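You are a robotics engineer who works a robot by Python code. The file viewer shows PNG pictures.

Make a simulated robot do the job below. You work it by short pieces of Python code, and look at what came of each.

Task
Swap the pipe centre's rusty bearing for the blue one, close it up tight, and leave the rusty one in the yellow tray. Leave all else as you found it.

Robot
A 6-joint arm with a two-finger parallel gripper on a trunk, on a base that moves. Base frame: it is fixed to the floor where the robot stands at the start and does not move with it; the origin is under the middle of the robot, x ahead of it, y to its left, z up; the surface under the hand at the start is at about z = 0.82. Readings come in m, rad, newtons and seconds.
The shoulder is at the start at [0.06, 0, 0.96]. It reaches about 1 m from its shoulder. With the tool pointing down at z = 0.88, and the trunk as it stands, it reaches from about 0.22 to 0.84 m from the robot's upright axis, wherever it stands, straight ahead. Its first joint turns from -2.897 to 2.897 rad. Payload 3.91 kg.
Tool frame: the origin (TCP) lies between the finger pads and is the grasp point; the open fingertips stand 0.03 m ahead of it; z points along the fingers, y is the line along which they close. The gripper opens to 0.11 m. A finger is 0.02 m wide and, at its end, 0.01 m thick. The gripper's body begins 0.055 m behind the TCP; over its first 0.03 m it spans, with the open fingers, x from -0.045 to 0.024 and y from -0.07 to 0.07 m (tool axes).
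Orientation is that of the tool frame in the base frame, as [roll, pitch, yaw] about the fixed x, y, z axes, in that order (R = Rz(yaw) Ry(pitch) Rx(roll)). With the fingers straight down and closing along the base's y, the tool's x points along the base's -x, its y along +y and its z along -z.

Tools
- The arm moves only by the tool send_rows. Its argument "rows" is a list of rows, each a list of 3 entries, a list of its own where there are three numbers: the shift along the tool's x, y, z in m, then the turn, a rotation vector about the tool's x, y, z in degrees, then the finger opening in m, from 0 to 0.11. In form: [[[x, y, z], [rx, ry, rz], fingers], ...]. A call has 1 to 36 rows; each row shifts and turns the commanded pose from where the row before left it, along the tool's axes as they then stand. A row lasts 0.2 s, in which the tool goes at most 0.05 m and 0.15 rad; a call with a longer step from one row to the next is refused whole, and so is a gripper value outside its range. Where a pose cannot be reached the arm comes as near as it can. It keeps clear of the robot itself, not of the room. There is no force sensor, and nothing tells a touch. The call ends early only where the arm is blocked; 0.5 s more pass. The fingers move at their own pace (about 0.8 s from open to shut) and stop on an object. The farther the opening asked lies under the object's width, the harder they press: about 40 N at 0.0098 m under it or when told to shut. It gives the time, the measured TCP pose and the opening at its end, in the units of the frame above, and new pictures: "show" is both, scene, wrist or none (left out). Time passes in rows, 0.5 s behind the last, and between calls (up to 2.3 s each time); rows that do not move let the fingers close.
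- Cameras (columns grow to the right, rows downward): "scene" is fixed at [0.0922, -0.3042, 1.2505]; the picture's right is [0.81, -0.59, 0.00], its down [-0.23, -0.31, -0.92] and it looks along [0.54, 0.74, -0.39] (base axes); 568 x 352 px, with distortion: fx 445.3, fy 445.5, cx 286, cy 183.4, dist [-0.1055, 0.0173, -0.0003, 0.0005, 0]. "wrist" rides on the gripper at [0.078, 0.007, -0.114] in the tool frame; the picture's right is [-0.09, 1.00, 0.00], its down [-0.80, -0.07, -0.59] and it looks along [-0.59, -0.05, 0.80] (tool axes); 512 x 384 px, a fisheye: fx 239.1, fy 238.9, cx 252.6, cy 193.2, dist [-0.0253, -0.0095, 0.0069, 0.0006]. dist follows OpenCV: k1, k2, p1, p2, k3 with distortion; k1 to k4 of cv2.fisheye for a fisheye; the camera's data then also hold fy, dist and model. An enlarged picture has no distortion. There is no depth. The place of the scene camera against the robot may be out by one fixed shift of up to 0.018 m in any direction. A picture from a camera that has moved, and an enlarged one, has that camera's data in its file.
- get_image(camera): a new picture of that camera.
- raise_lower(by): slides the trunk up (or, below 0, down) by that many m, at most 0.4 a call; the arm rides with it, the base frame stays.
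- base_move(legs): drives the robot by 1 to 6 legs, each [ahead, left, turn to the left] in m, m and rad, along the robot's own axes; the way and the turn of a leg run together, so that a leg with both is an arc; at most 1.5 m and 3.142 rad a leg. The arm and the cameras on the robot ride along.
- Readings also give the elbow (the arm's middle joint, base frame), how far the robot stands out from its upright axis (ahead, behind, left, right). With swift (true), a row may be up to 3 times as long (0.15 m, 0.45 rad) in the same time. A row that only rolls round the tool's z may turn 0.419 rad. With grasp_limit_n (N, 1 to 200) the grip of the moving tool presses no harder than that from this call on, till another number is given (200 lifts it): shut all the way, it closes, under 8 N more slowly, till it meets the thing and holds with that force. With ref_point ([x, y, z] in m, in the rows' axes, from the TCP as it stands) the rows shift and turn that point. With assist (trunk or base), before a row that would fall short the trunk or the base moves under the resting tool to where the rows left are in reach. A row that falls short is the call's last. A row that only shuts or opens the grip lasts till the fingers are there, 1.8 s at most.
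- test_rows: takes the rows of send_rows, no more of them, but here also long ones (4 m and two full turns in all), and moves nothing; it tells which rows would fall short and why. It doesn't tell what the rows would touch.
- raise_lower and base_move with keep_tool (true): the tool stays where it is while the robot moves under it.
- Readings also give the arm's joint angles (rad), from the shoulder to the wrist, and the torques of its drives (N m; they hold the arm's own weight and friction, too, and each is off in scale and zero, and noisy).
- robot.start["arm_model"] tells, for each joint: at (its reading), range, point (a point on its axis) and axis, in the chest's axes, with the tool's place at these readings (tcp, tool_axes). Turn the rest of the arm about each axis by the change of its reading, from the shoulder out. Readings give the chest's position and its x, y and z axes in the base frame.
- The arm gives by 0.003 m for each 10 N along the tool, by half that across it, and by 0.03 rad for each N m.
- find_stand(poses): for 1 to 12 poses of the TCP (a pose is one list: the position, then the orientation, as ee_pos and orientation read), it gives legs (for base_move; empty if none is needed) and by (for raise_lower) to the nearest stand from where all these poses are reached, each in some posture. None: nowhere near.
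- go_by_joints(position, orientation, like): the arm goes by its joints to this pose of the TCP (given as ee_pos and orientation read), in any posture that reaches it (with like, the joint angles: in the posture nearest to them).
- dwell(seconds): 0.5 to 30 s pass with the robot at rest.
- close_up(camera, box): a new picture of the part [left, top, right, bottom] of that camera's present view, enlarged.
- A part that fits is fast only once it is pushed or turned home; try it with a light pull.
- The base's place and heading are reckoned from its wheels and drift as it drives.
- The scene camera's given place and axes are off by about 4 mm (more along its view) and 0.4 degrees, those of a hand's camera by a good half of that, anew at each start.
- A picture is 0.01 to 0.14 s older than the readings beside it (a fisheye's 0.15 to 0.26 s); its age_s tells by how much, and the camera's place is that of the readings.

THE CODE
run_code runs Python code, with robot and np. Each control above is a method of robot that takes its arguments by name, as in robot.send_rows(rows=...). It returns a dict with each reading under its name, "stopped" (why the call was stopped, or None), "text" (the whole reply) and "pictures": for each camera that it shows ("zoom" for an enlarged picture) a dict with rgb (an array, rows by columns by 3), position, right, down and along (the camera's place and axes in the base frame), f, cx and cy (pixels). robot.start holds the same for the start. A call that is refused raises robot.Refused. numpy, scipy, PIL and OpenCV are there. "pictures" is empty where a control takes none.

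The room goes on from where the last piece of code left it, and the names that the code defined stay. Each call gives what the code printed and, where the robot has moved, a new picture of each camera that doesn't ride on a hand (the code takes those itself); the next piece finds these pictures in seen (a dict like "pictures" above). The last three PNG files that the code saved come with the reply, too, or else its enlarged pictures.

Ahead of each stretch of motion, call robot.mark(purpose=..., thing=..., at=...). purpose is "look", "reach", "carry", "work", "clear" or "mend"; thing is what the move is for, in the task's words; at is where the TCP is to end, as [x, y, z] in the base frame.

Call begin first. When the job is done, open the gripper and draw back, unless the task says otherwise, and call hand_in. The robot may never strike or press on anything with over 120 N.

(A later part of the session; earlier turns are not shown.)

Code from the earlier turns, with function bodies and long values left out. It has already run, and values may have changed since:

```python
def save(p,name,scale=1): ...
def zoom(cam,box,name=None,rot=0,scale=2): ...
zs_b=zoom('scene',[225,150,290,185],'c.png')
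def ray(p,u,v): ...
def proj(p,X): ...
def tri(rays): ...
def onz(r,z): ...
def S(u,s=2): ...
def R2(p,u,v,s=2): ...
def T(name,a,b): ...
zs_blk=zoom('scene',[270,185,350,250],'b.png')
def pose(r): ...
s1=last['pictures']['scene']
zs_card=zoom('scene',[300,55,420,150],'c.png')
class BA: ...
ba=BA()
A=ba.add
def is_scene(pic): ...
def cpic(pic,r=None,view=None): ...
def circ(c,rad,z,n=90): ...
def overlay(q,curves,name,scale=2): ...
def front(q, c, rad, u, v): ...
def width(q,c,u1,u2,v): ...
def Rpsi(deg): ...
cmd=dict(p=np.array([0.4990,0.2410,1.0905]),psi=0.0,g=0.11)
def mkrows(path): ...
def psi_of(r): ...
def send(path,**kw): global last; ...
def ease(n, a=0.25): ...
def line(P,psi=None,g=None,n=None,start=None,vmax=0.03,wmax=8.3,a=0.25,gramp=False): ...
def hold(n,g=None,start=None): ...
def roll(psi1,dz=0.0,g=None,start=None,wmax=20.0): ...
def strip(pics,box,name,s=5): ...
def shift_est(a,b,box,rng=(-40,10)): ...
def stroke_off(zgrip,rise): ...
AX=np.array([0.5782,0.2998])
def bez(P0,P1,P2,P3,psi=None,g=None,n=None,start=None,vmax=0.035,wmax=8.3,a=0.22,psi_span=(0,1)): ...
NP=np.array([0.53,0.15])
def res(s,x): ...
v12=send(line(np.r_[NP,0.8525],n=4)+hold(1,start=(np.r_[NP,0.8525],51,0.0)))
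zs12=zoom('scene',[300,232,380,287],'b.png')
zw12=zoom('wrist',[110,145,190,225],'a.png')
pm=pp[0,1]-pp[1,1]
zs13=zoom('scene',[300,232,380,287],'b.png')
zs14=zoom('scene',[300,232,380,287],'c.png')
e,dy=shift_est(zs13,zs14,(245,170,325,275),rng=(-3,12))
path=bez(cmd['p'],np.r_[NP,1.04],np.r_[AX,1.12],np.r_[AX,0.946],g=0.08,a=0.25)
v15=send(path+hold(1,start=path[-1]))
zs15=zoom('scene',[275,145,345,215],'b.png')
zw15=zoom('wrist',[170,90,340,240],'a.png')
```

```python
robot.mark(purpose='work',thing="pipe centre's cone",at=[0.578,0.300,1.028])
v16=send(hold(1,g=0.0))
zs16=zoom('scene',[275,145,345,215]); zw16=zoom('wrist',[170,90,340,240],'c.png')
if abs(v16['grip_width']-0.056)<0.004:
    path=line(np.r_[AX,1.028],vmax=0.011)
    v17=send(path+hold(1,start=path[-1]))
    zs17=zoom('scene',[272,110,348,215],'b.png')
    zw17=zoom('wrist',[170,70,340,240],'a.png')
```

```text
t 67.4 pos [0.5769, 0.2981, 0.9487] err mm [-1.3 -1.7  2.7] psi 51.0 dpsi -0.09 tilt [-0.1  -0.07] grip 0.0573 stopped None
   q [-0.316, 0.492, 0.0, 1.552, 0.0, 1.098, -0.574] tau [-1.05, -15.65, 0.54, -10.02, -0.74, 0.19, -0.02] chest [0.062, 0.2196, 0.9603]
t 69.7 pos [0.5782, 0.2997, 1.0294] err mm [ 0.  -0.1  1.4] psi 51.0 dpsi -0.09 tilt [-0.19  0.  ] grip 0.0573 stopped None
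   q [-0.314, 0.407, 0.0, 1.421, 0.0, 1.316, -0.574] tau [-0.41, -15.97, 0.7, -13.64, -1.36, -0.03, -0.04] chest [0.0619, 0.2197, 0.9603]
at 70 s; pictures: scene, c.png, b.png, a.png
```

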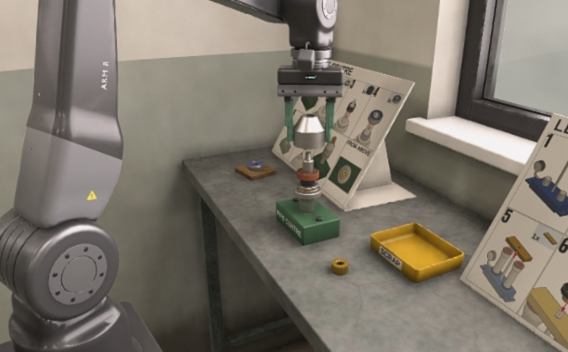

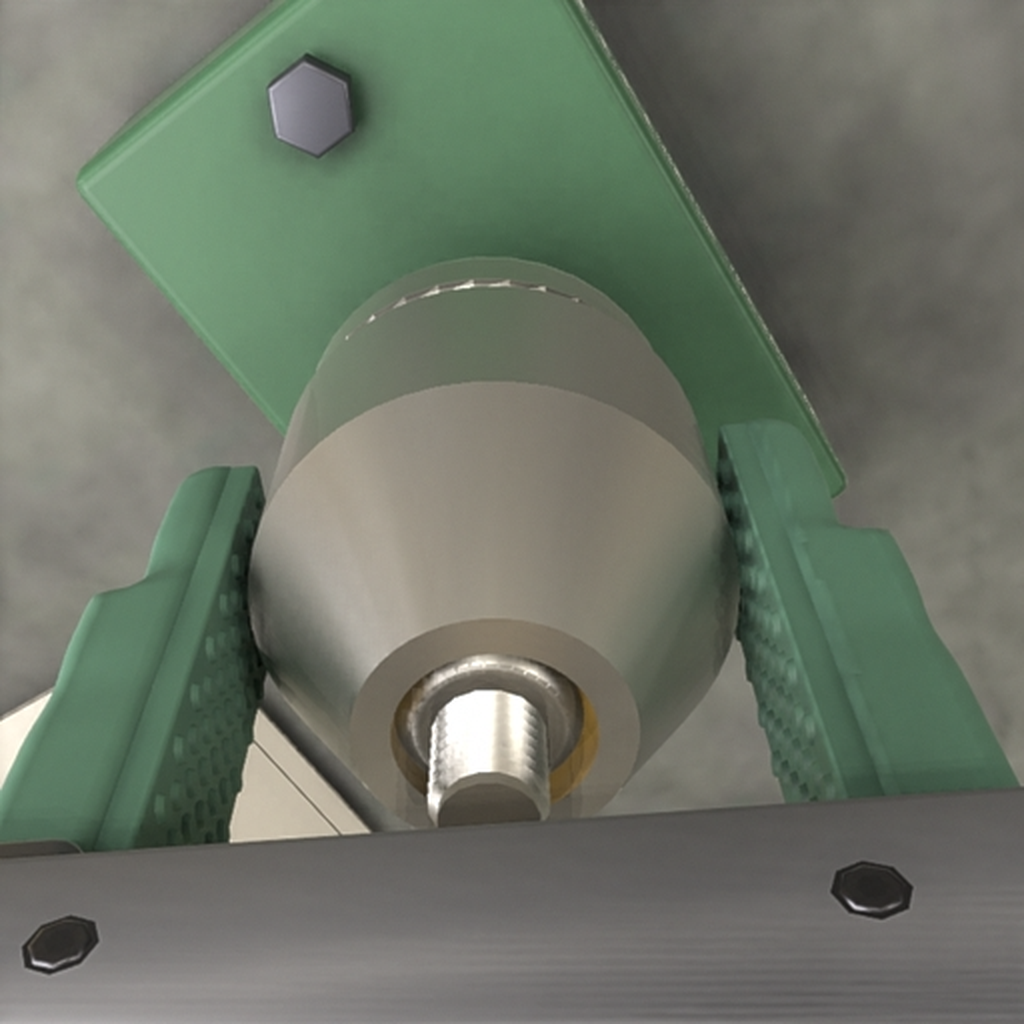

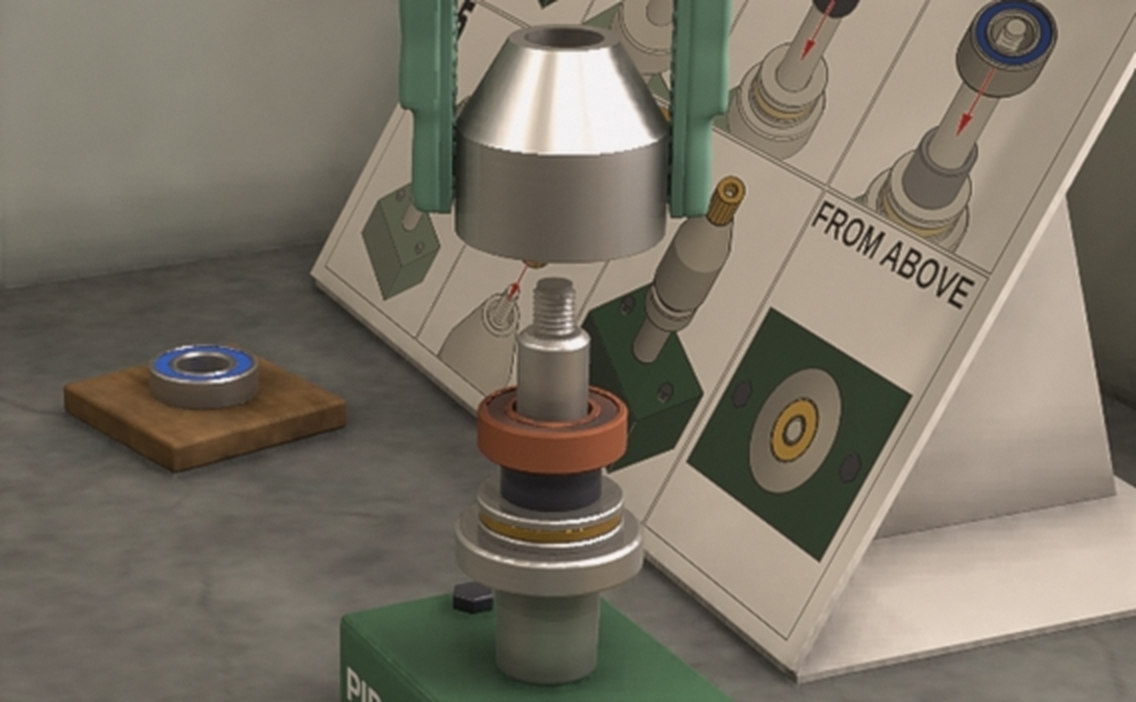

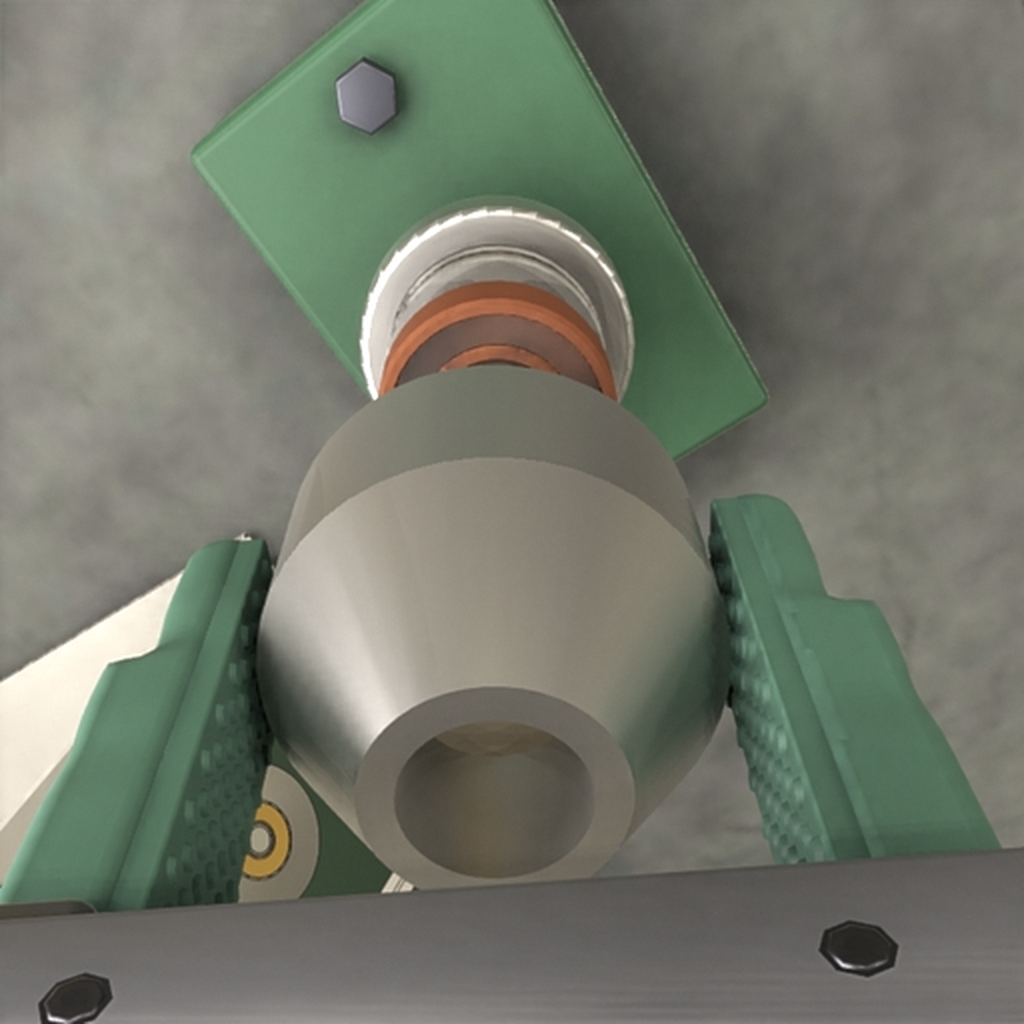

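```python
zs17b=zoom('scene',[283,148,337,203],'a.png')
ba.view('v12',v12); A('Ptop','v12',zw12,117,466);A('Pbot','v12',zw12,236,343);A('Sbot','v12',zw12,857,866)
A((1,1),'v12',zs12,459,501,3);A((1,-1),'v12',zs12,685,509,3)
ba.view('v15',v15); A('bolt','v15',zw15,312,108); A((1,1),'v15',zs15,324,390,3);A((1,-1),'v15',zs15,760,400,3)
A((1,1),'v15',zw15,807,418,3);A((1,-1),'v15',zw15,173,474,3);A((-1,-1),'v15',zw15,207,601,3);A((-1,1),'v15',zw15,799,552,3)
ba.view('v17',v17); A('bolt','v17',zw17,367,100); A('bnlt','v17',zw17,769,400,4)
ba.obs=[o for o in ba.obs if not (o['view'] in ('v5','v11') and o['cam']=='wrist')]
ba.solve()
C=ba.pts['nut'].copy(); q=cpic(zs17)
print('cone bottom',front(q,C,0.0287,558,262),'cone shoulder',front(q,C,0.0287,560,155))
print('table under nut',front(cpic(zs14),np.array([0.5285,0.149]),0.014,562,550))
CP=np.array([0.58,0.47])
path=bez(cmd['p'],[0.579,0.42,1.035],np.r_[CP,1.02],np.r_[CP,0.862],vmax=0.03)
print(np.array([p for p,_,_ in path]))
```

```text
rms 0.94 scene [-0.003   0.0004 -0.007  -0.0023  0.0024  0.0014] he [ 0.0035  0.     -0.003  -0.0047 -0.0013  0.0029] b0 [-0.0003  0.0017 -0.0023] fg [-0.0003  0.0008  0.0017]
nut [0.5769 0.2996 0.9789] +- [0.3 0.3 1.2]
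bolt [0.5686 0.2534 0.8621] +- [0.3 0.3 1.3]
bolt2 [0.5854 0.3461 0.8622] +- [0.4 0.4 1.4]
bnrt [0.5286 0.2488 0.8558] +- [0.7 0.7 1.6]
bnrb [0.5283 0.2484 0.8192] +- [0.7 0.7 1.6]
bnlt [0.5491 0.3648 0.8558] +- [0.6 0.7 1.5]
blue [0.6535 0.6081 0.8408] +- [1.6 2.3 1.9]
wnrt [0.6159 0.5693 0.8274] +- [1.6 2.2 2. ]
wnrb [0.6155 0.5689 0.8182] +- [1.6 2.2 2.1]
wnlt [0.6145 0.6484 0.8275] +- [1.9 3.  2.3]
wfrt [0.6939 0.5704 0.8282] +- [2.  2.5 2.2]
Stop [0.614  0.1406 0.841 ] +- [0.6 0.5 1.4]
Sbot [0.6136 0.1406 0.8253] +- [0.6 0.5 1.4]
Ptop [0.6024 0.0814 0.8421] +- [0.7 0.5 1.4]
Pbot [0.603  0.0814 0.8255] +- [0.7 0.5 1.4]
  big (-1, 1) v1 wrist [-1.3241  3.5862]
  big (1, 1) v15 wrist [-1.4345 -4.9235]
  big (1, -1) v15 wrist [-3.5585 -1.6274]
  big (-1, -1) v15 wrist [-3.1846 -1.7825]
  big (-1, 1) v15 wrist [-1.7863 -4.3289]
{'v0': array([-0. ,  0. , -0.7, -1.5,  0.1, -3. ]), 'v1': array([-0.7, -0.8,  0.6, -0.4,  1.5, -3.7]), 'v2': array([-0.9, -0.3,  0.7, -0.4,  1.5,  2.9]), 'v3': array([ 0.9,  0.5, -0.2, -0. , -0.3,  1. ]), 'v10': array([ 0.5, -1.2, -0.2, -2.3, -0.9, -0.8]), 'v5': array([ 0., -0.,  0., -0.,  0.,  0.]), 'v11': array([ 0.3,  0.2,  0.5,  0. , -0. , -0.1]), 'v12': array([ 0.2,  0.2,  0.4, -0.2, -1.1,  3.2]), 'v15': array([-0.1,  1.1, -0.9,  1.6,  0.3, -2.5]), 'v17': array([-0.2,  0.3, -0.1,  0.6,  0.4, -2.3])}
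cone bottom 0.991297820556343 cone shoulder 1.0206670349432356
table under nut 0.8185587455243111
[[0.5783 0.3095 1.0285]
 [0.5784 0.3301 1.0293]
 [0.5787 0.3587 1.0289]
 [0.5789 0.3871 1.0256]
 [0.5792 0.4143 1.0168]
 [0.5795 0.4373 1.    ]
 [0.5797 0.4529 0.9761]
 [0.5799 0.462  0.949 ]
 [0.5799 0.4669 0.9208]
 [0.58   0.4693 0.8923]
 [0.58   0.4699 0.8717]
 [0.58   0.47   0.862 ]]
at 70 s; pictures: a.png
```

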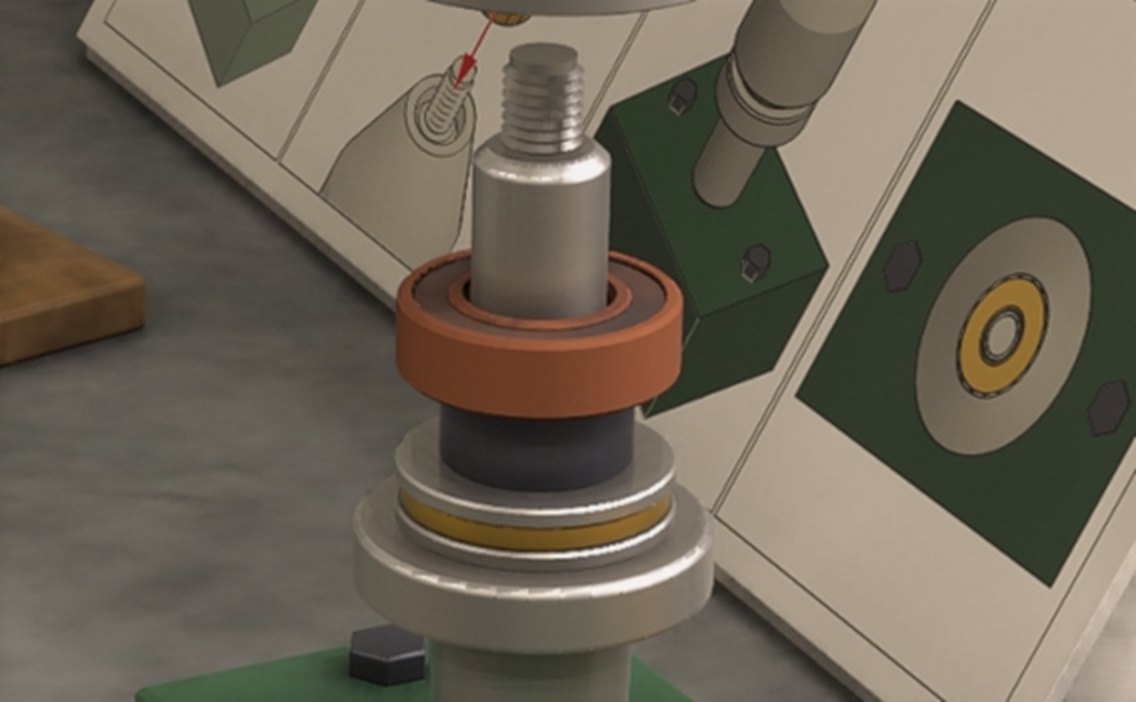

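```python
robot.mark(purpose='carry',thing="pipe centre's cone",at=[0.58,0.47,0.8545])
path=bez(cmd['p'],[0.579,0.42,1.035],np.r_[CP,1.02],np.r_[CP,0.864],vmax=0.03)
path+=[(np.r_[CP,z],51,0.0) for z in (0.859,0.856,0.8542,0.8542)]
v18=send(path)
uv=proj(cpic(s1),np.r_[CP,0.84])[0]; print(uv)
bx18=[int(uv[0]-35),int(uv[1]-30),int(uv[0]+35),int(uv[1]+25)]
zs18=zoom('scene',bx18,'b.png')
w18=robot.get_image(camera='wrist')['pictures']['wrist']; save(w18,'a.png',2)
```

```text
t 73.1 pos [0.5793, 0.4695, 0.8567] err mm [-0.7 -0.5  2.5] psi 51 dpsi -0.09 tilt [-0.19  0.  ] grip 0.0573 stopped None
   q [-0.625, 0.738, 0.0, 1.449, 0.0, 0.956, -0.267] tau [-1.47, -19.12, 0.31, -8.11, -0.65, 0.48, 0.03] chest [0.0612, 0.2203, 0.9602]
[260.6775 188.9006]
at 73 s; pictures: scene, b.png, a.png
```

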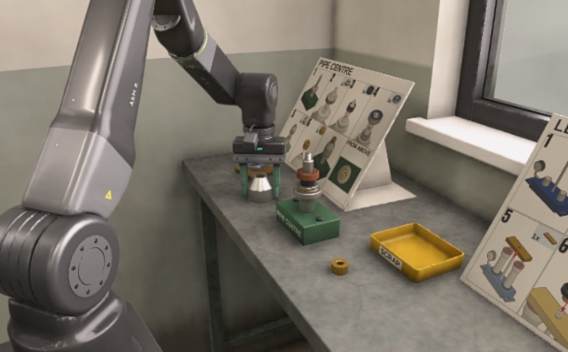

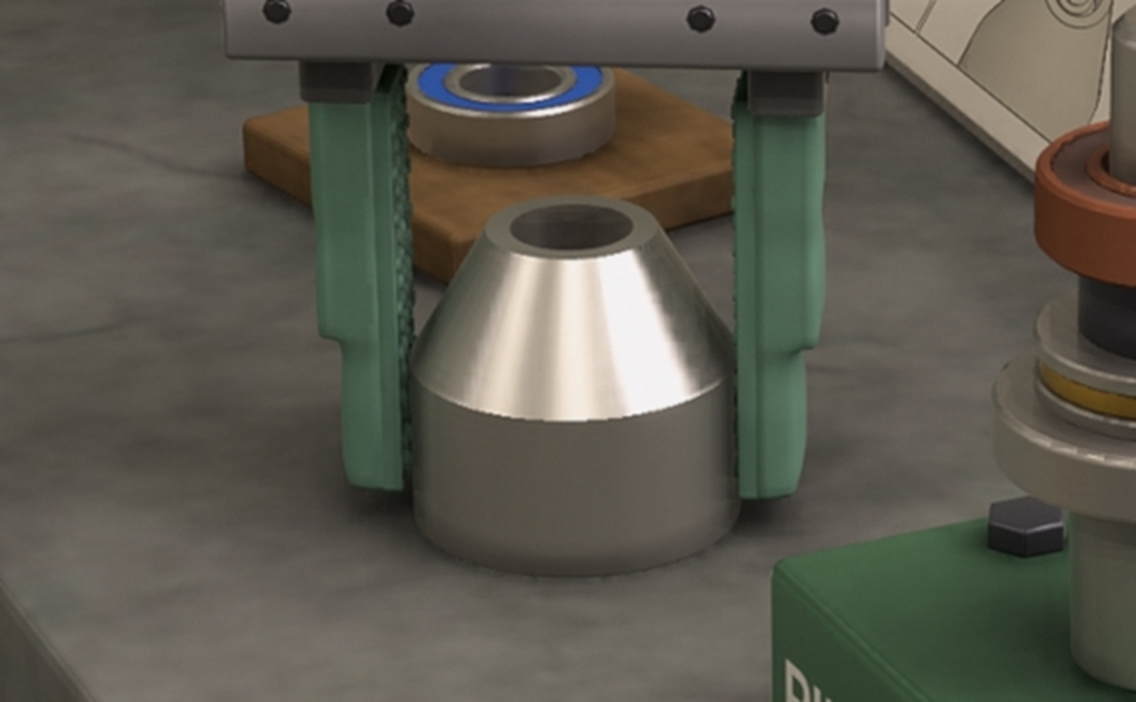

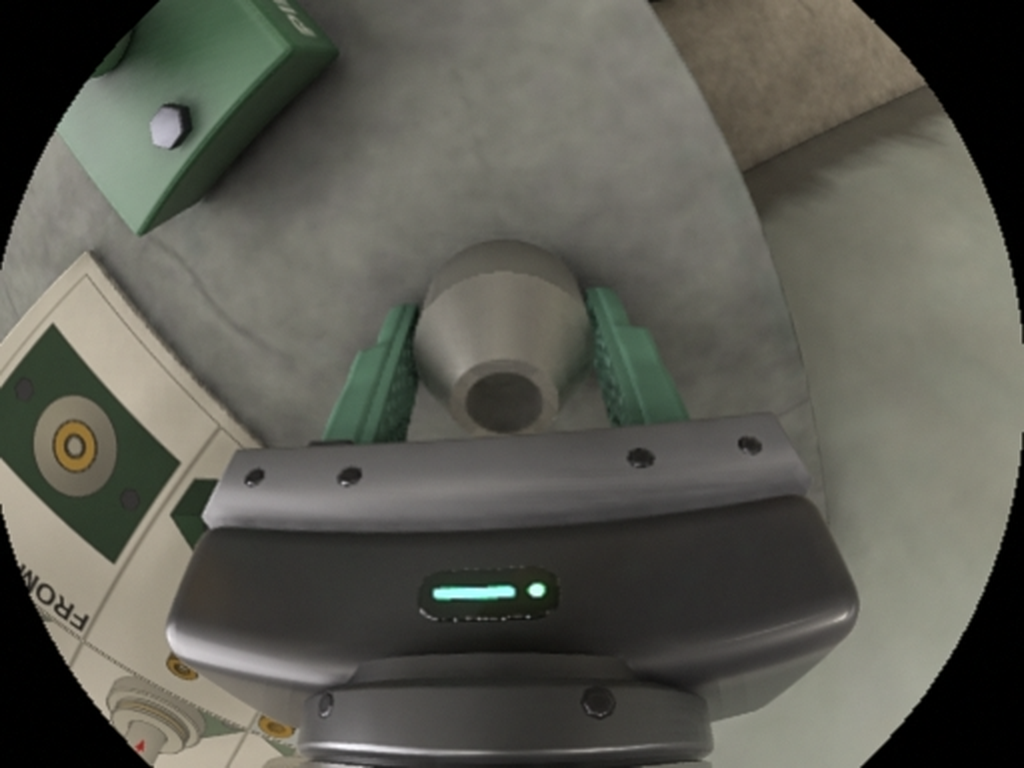

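```python
q=cpic(zs17b)
print('rusty w',width(q,C,396,683,330),'shaft',width(q,C,472,609,230),'spacer',width(q,C,440,634,430),'race',width(q,C,394,676,455))
zt=front(q,C,0.0208,540,339); zb=front(q,C,0.0208,540,416)
print('rusty top',zt,'bottom',zb,'spacer bottom',front(q,C,0.014,537,487),'shaft chamfer low',front(q,C,0.01,541,184),'stud top',front(q,C,0.005,544,66))
robot.mark(purpose='clear',thing="pipe centre's cone",at=[0.58,0.47,0.90])
send(hold(1,g=0.076))
zs19=zoom('scene',bx18)
e,dy=shift_est(zs18,zs19,(220,95,360,290),rng=(-4,10)); print('cone shift px',dy)
zg=zb+0.0015+0.0317-0.0016
print('grip z',zg)
path=bez(cmd['p'],np.r_[CP,1.06],np.r_[AX,1.12],np.r_[AX,zg],g=0.076,a=0.25)
path=[(p,a,0.076 if i<4 else 0.06) for i,(p,a,g) in enumerate(path)]
print(np.array([p for p,_,_ in path]))
robot.mark(purpose='reach',thing="rusty bearing",at=[0.578,0.300,float(zg)])
v20=send(path+hold(1,start=path[-1]))
zs20=zoom('scene',[283,148,337,203],'b.png')
zw20=zoom('wrist',[185,95,325,225],'a.png')
```

```text
rusty w (np.float64(0.04214294634975778), np.float64(0.00012138414641317714)) shaft (np.float64(0.019974357459274346), np.float64(-1.0000830455202461e-06)) spacer (np.float64(0.028706577378540463), np.float64(6.343904468423221e-05)) race (np.float64(0.04179982764301129), np.float64(-0.00017447223812860901))
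rusty top 0.9395602552523209 bottom 0.9276049809528348 spacer bottom 0.913506425614143 shaft chamfer low 0.9592064804934126 stud top 0.9753750792518918
t 73.8 pos [0.5801, 0.4694, 0.8558] err mm [ 0.1 -0.6  1.6] psi 51 dpsi -0.09 tilt [-0.22 -0.12] grip 0.0754 stopped None
   q [-0.623, 0.742, 0.0, 1.447, 0.0, 0.955, -0.267] tau [-0.57, -19.42, 0.3, -8.7, -0.94, -0.1, 0.05] chest [0.0611, 0.2203, 0.96]
cone shift px 0.20000000000000373
grip z 0.9592049809528347
[[0.58   0.4699 0.8647]
 [0.58   0.4686 0.8857]
 [0.5799 0.4642 0.9171]
 [0.5798 0.4556 0.9504]
 [0.5797 0.4423 0.9822]
 [0.5795 0.4239 1.0112]
 [0.5793 0.3994 1.0353]
 [0.5789 0.3685 1.0499]
 [0.5786 0.335  1.0455]
 [0.5783 0.3119 1.0207]
 [0.5782 0.3023 0.9906]
 [0.5782 0.3001 0.9697]
 [0.5782 0.2998 0.9592]]
t 76.8 pos [0.5782, 0.2981, 0.96] err mm [ 0.  -1.7  0.8] psi 51.0 dpsi -0.09 tilt [-0.22 -0.12] grip 0.0594 stopped None
   q [-0.312, 0.482, 0.0, 1.531, 0.0, 1.133, -0.578] tau [-0.91, -15.4, 0.27, -10.39, -1.07, -0.08, 0.05] chest [0.062, 0.2197, 0.9606]
at 77 s; pictures: scene, b.png, a.png
```

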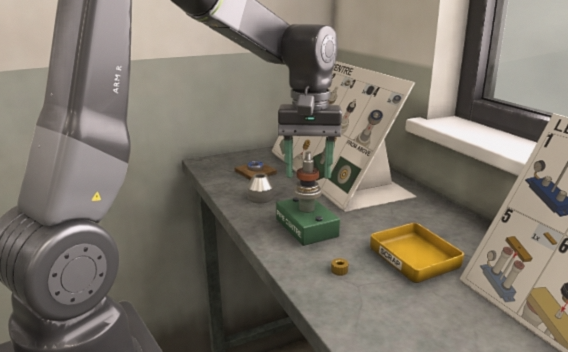

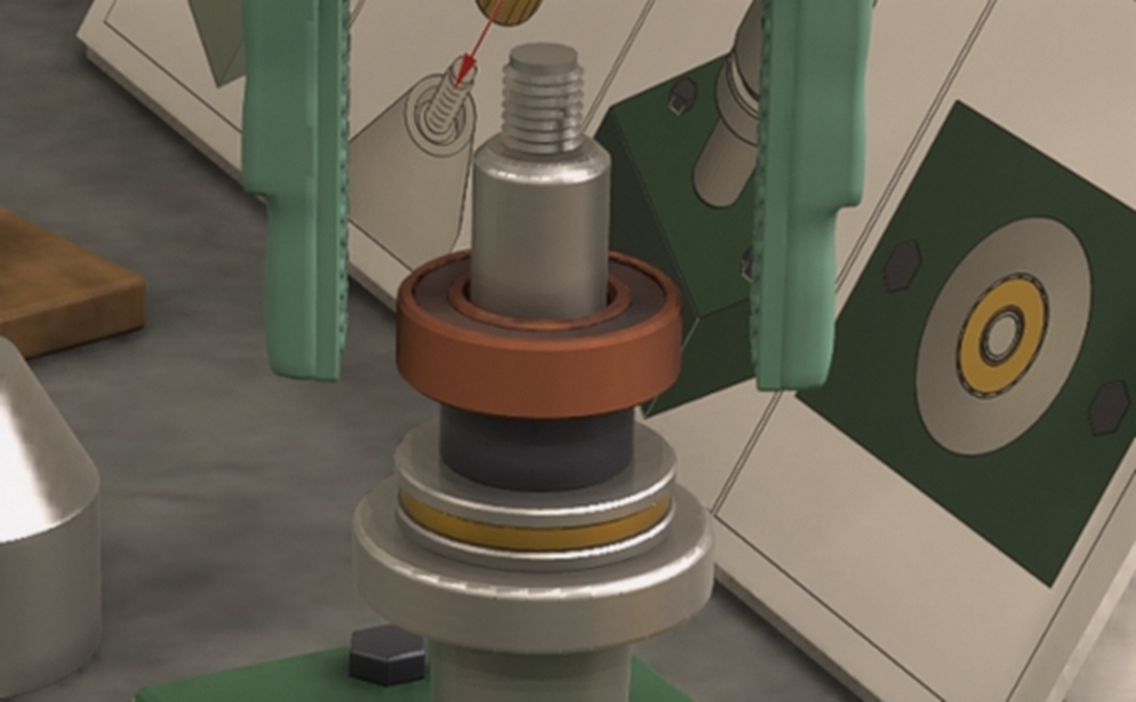

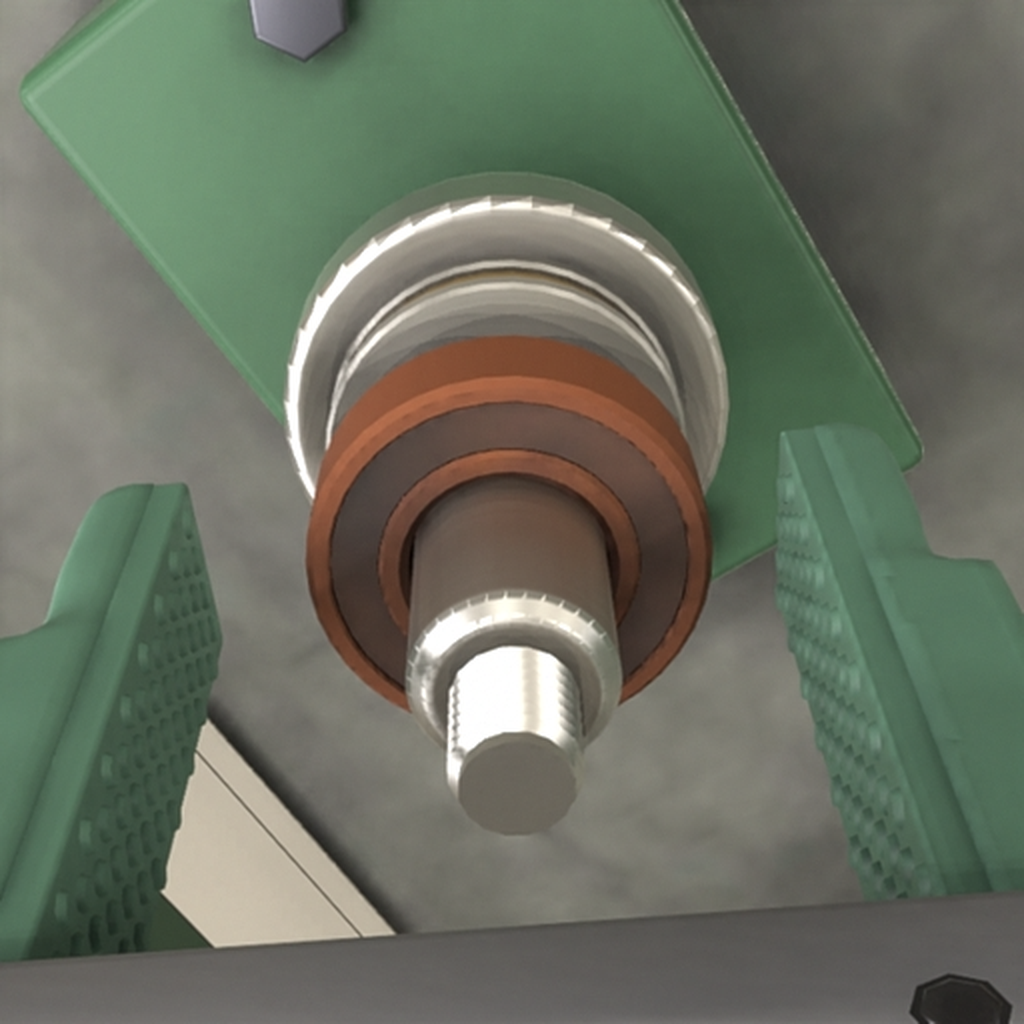

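```python
robot.mark(purpose='work',thing="rusty bearing",at=[0.578,0.300,1.02])
AX2=AX+[-0.0006,0.0005]
P=np.r_[AX2,zg]
v21=send([(P,51,0.06),(P,51,0.0)])
zs21=zoom('scene',[283,148,337,203]); zw21=zoom('wrist',[185,95,325,225],'c.png')
if abs(v21['grip_width']-0.0415)<0.003:
    path=line(np.r_[AX2,1.02],vmax=0.009)
    v22=send(path+hold(1,start=path[-1]))
    zs22=zoom('scene',[275,125,345,205],'b.png')
    zw22=zoom('wrist',[185,95,325,225],'a.png')
```

```text
t 78.2 pos [0.5766, 0.2989, 0.9613] err mm [-1.  -1.4  2.1] psi 51 dpsi -0.2 tilt [-0.1  0.3] grip 0.041 stopped None
   q [-0.311, 0.476, 0.0, 1.532, 0.005, 1.131, -0.581] tau [0.31, -15.37, 0.51, -10.99, -1.41, -0.2, 0.0] chest [0.0619, 0.2198, 0.9606]
t 80.3 pos [0.5767, 0.2983, 1.0226] err mm [-0.9 -2.   2.6] psi 51.0 dpsi -0.2 tilt [-0.17  0.21] grip 0.041 stopped None
   q [-0.312, 0.407, 0.0, 1.442, 0.003, 1.292, -0.579] tau [-0.52, -14.33, 0.32, -11.91, -1.02, 0.1, -0.03] chest [0.0619, 0.2197, 0.9606]
at 80 s; pictures: scene, c.png, b.png, a.png
```

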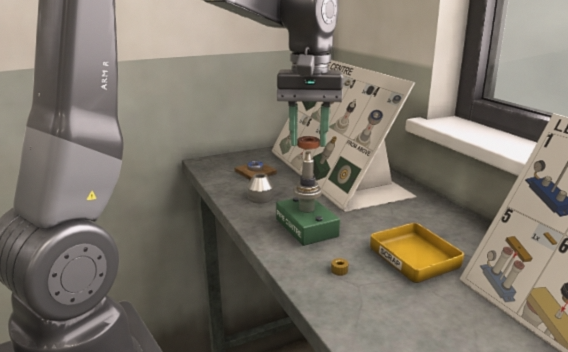

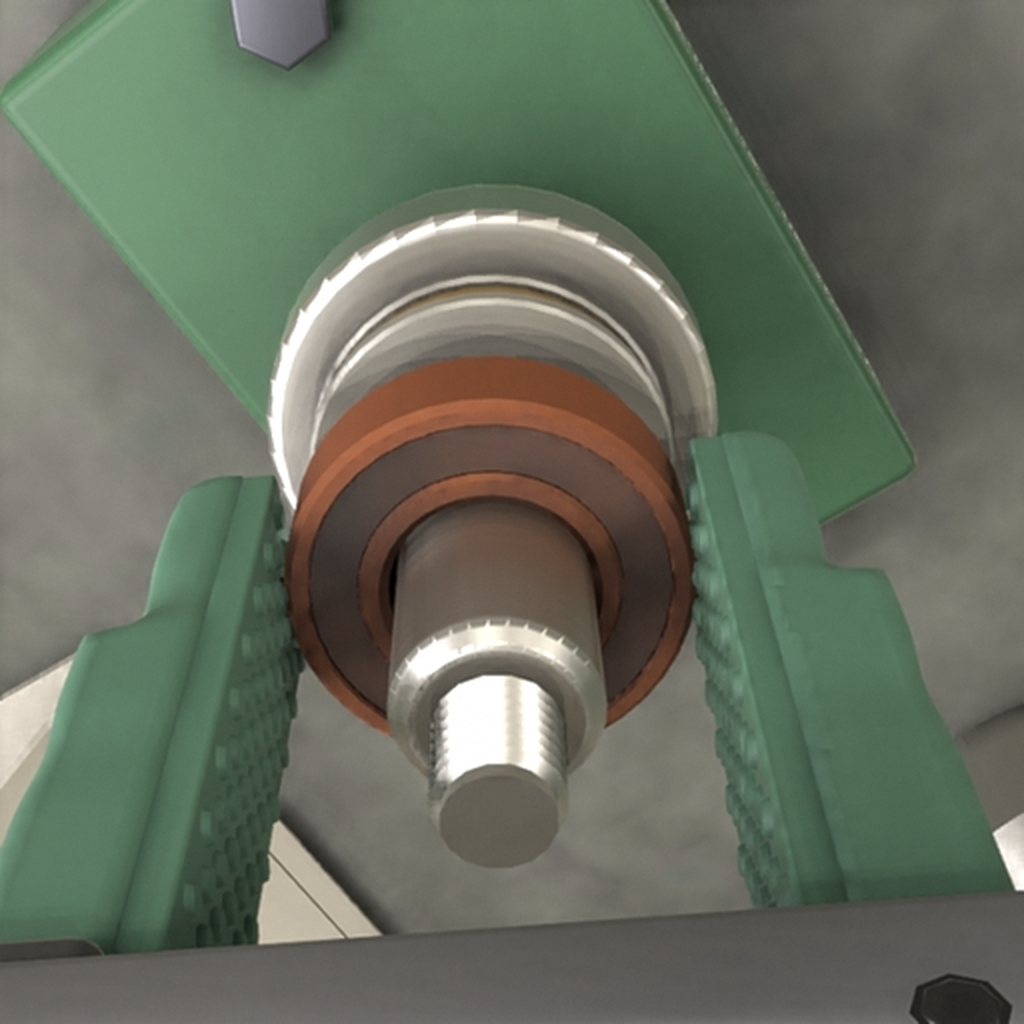

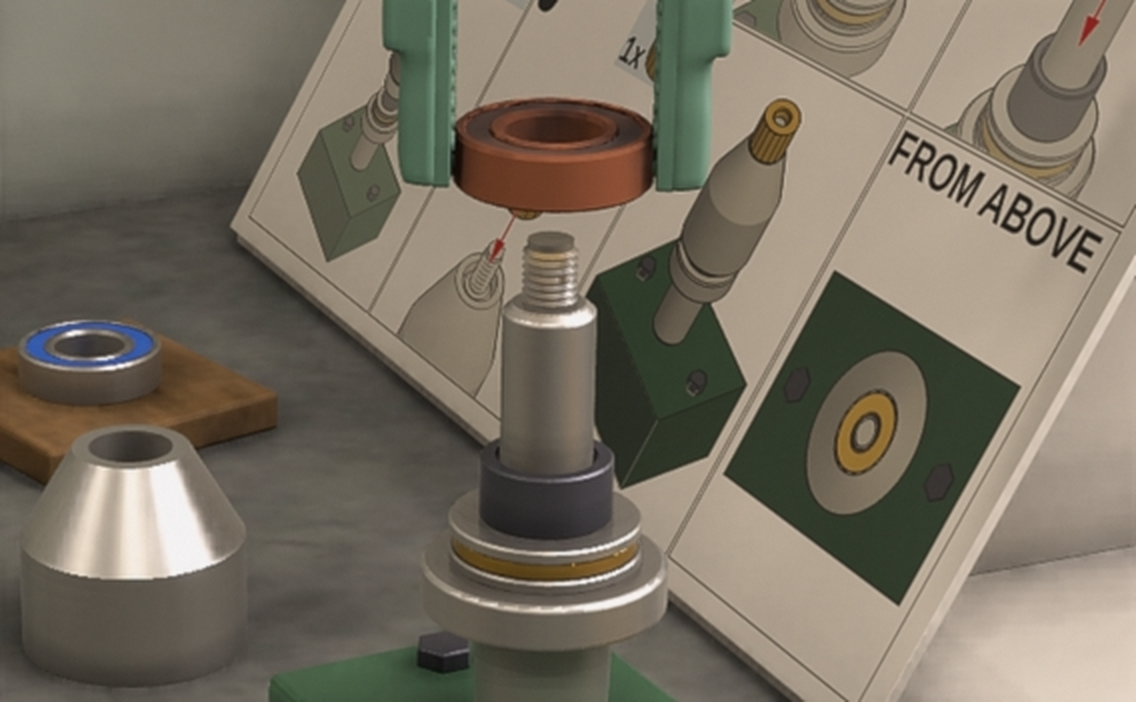

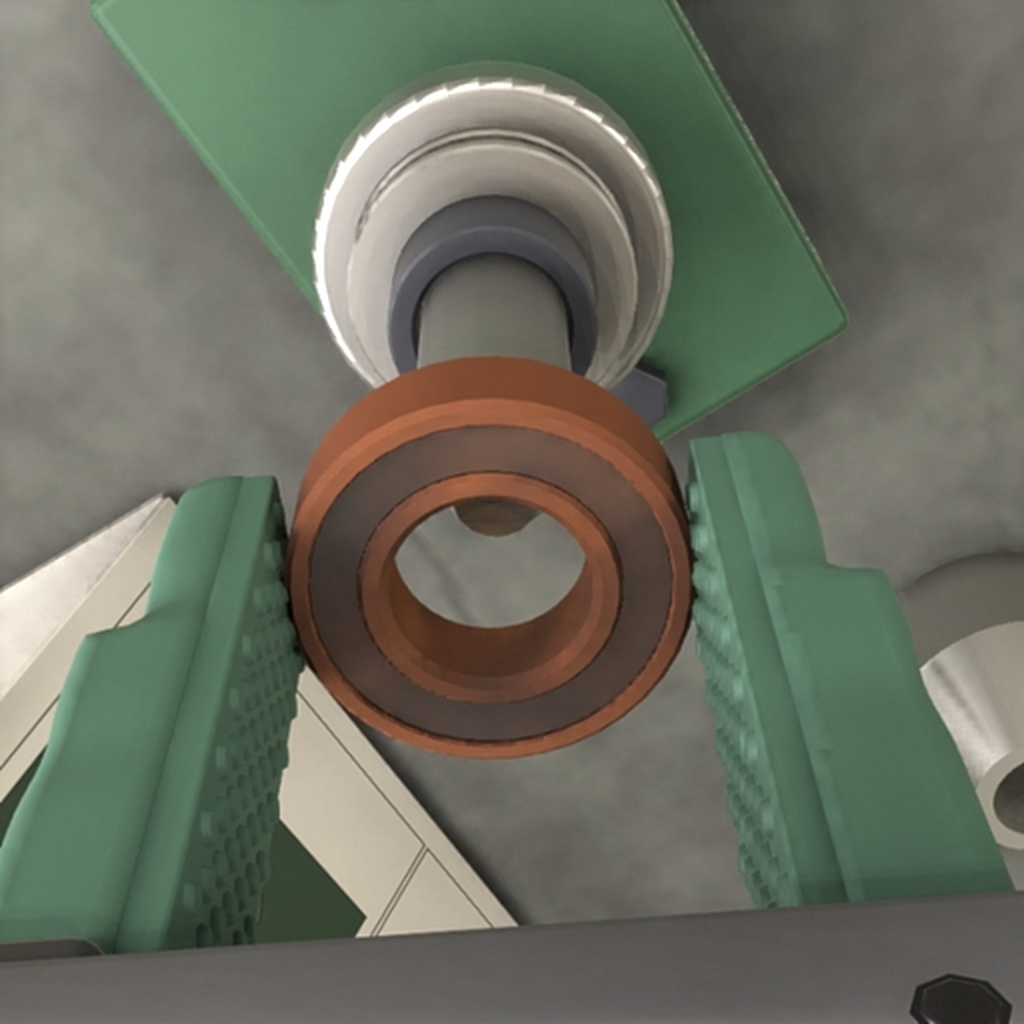

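```python
TP=np.array([0.656,0.103])
robot.mark(purpose='carry',thing="rusty bearing",at=[0.656,0.103,0.8525])
path=bez(cmd['p'],[0.62,0.19,1.03],np.r_[TP,1.00],np.r_[TP,0.862],vmax=0.035)
path+=[(np.r_[TP,z],51,0.0) for z in (0.857,0.854,0.8522,0.8522)]
print(np.array([p for p,_,_ in path]))
v23=send(path)
zs23=zoom('scene',[370,210,470,285],'b.png')
w23=robot.get_image(camera='wrist')['pictures']['wrist']; save(w23,'a.png',2)
```

```text
[[0.5819 0.2892 1.0209]
 [0.5912 0.2652 1.0218]
 [0.6034 0.234  1.0203]
 [0.6155 0.2033 1.015 ]
 [0.6273 0.1738 1.0043]
 [0.6379 0.1475 0.9867]
 [0.6463 0.1267 0.962 ]
 [0.652  0.1128 0.9321]
 [0.655  0.1055 0.8996]
 [0.6559 0.1032 0.8739]
 [0.656  0.103  0.862 ]
 [0.656  0.103  0.857 ]
 [0.656  0.103  0.854 ]
 [0.656  0.103  0.8522]
 [0.656  0.103  0.8522]]
t 83.4 pos [0.656, 0.1, 0.8559] err mm [ 0.  -3.   3.7] psi 51 dpsi 0.03 tilt [-0.06 -0.32] grip 0.041 stopped None
   q [0.096, 0.785, 0.0, 1.365, -0.005, 0.993, -0.984] tau [-1.89, -17.94, 0.54, -8.57, -0.5, -0.08, 0.05] chest [0.0616, 0.218, 0.9596]
at 83 s; pictures: scene, b.png, a.png
```

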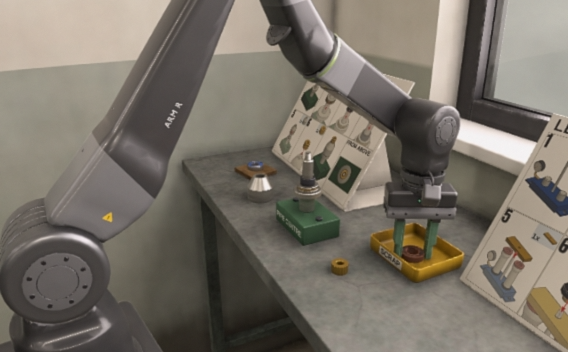

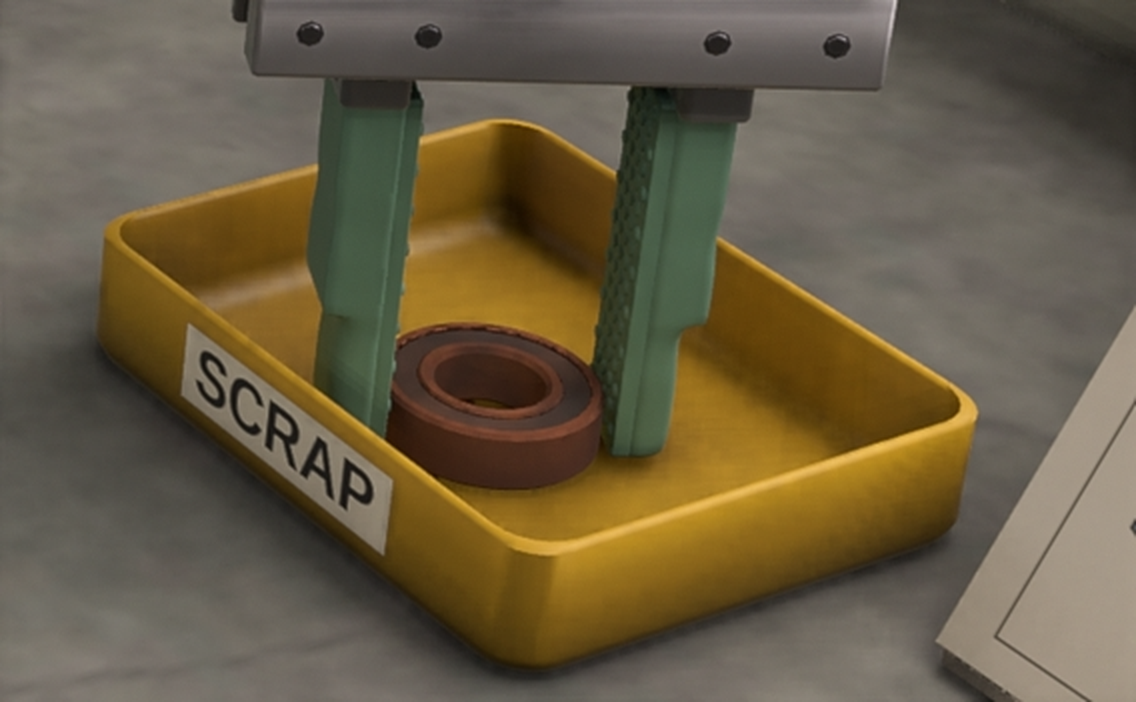

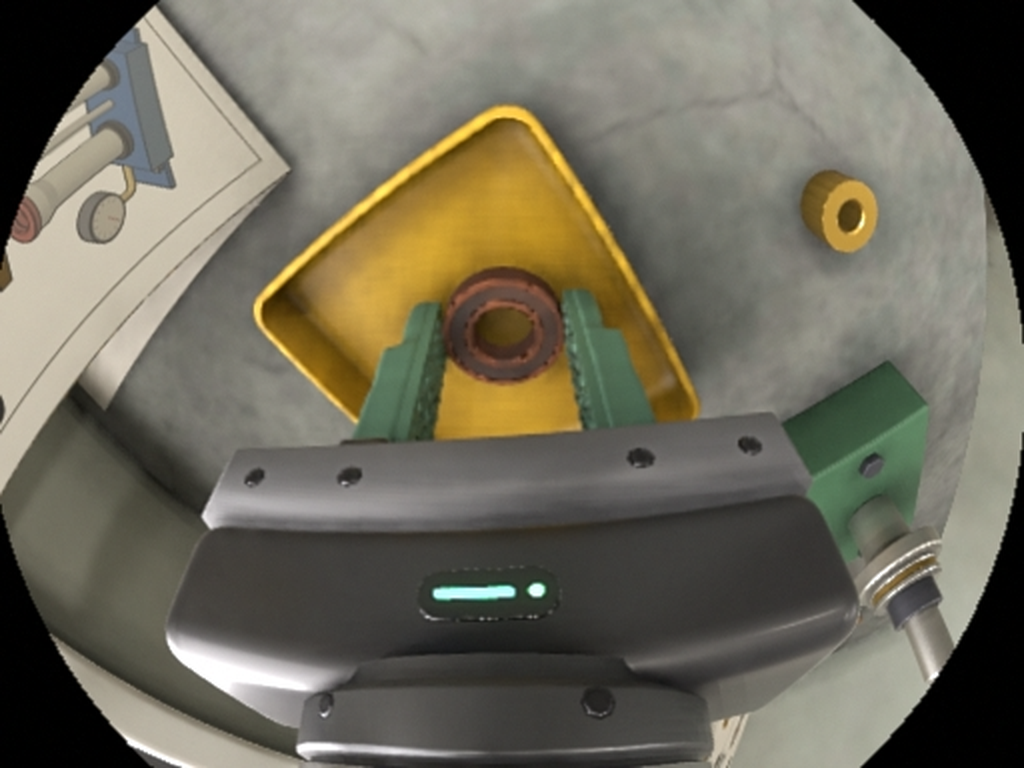

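```python
qs=cpic(s1)
F1=onz(R2(cpic(zs_blk),938,293),0.8186); F2=onz(R2(cpic(zs_b),826,88),0.8186); print('card foot',F1,F2)
t=(F2-F1)/np.linalg.norm(F2-F1); nrm=np.array([t[1],-t[0],0]); print(t,nrm)
o,d=R2(cpic(zs_card),962,206)
X=o+d*((F1-o)@t)/(d@t); print('card top right',X,'lean',np.degrees(np.arctan2((X-F1)@nrm,X[2]-F1[2])))
B=ba.pts['blue'].copy(); print('blue',B,'to card foot',(F1-B)@nrm)
BH=np.r_[B[:2],0.90]
path=bez(cmd['p'],np.r_[TP[0]-0.01,TP[1],1.13],np.r_[0.60,0.56,1.16],BH,g=0.06,vmax=0.045,a=0.25)
print(np.array([p for p,_,_ in path])); print(robot.test_rows(rows=mkrows(path))['text'])
```

```text
card foot [0.6828 0.3046 0.8186] [0.7765 0.7124 0.8186]
[0.224  0.9746 0.    ] [ 0.9746 -0.224   0.    ]
card top right [0.8268 0.2715 1.082 ] lean 29.290805448284022
blue [0.6535 0.6081 0.8408] to card foot 0.09659190097515605
[[0.6556 0.1032 0.8631]
 [0.6547 0.1049 0.8828]
 [0.6532 0.1104 0.9107]
 [0.6508 0.1231 0.9455]
 [0.6474 0.146  0.9827]
 [0.6438 0.1761 1.0142]
 [0.6401 0.2117 1.0395]
 [0.6366 0.2511 1.0583]
 [0.6336 0.2929 1.071 ]
 [0.631  0.3361 1.0777]
 [0.6292 0.3798 1.0784]
 [0.6282 0.4233 1.0732]
 [0.6283 0.4655 1.0616]
 [0.6297 0.5053 1.0434]
 [0.6327 0.541  1.0182]
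 [0.6374 0.5708 0.9865]
 [0.6428 0.59   0.9551]
 [0.6477 0.6007 0.9292]
 [0.6513 0.6059 0.9105]
 [0.6535 0.6081 0.9   ]]
every row is in reach
at 83 s; pictures: scene
```

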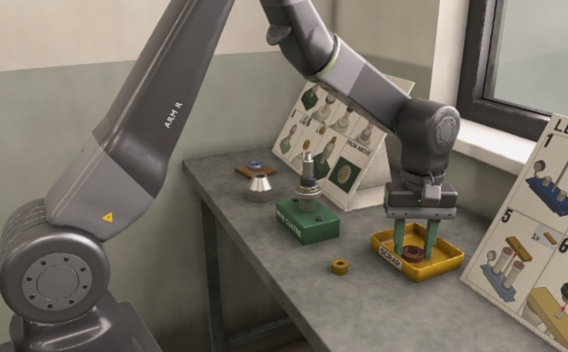

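```python
robot.mark(purpose='clear',thing="rusty bearing",at=[0.655,0.105,0.89])
send(hold(1,g=0.056))
BH=np.r_[B[:2],0.882]
robot.mark(purpose='reach',thing="blue bearing",at=[float(B[0]),float(B[1]),0.859])
path=bez(cmd['p'],np.r_[TP[0]-0.005,TP[1],1.10],np.r_[0.63,0.59,1.15],BH,g=0.056,vmax=0.045,a=0.25)
path=[(p,a,0.056 if i<5 else 0.064) for i,(p,a,g) in enumerate(path)]
v24=send(path+hold(1,start=path[-1]))
zs24=zoom('scene',[225,135,290,185],'b.png')
zw24=zoom('wrist',[185,85,325,215],'a.png')
zs24t=zoom('scene',[370,210,470,285],'c.png')
```

```text
t 84.2 pos [0.6552, 0.1017, 0.8528] err mm [-0.8 -1.3  0.6] psi 51 dpsi 0.03 tilt [-0.15 -0.32] grip 0.056 stopped None
   q [0.096, 0.787, 0.0, 1.365, -0.005, 0.991, -0.984] tau [-0.55, -19.68, 0.45, -8.6, -0.74, -0.11, -0.04] chest [0.0618, 0.2181, 0.9595]
t 88.8 pos [0.652, 0.6098, 0.8833] err mm [-1.5  1.7  1.3] psi 51.0 dpsi 0.03 tilt [-0.01 -0.43] grip 0.064 stopped None
   q [-0.733, 0.969, 0.0, 0.908, -0.003, 1.267, -0.155] tau [-0.29, -24.32, 0.06, -11.01, -1.01, -0.12, -0.04] chest [0.0623, 0.2212, 0.96]
at 89 s; pictures: scene, b.png, a.png, c.png
```

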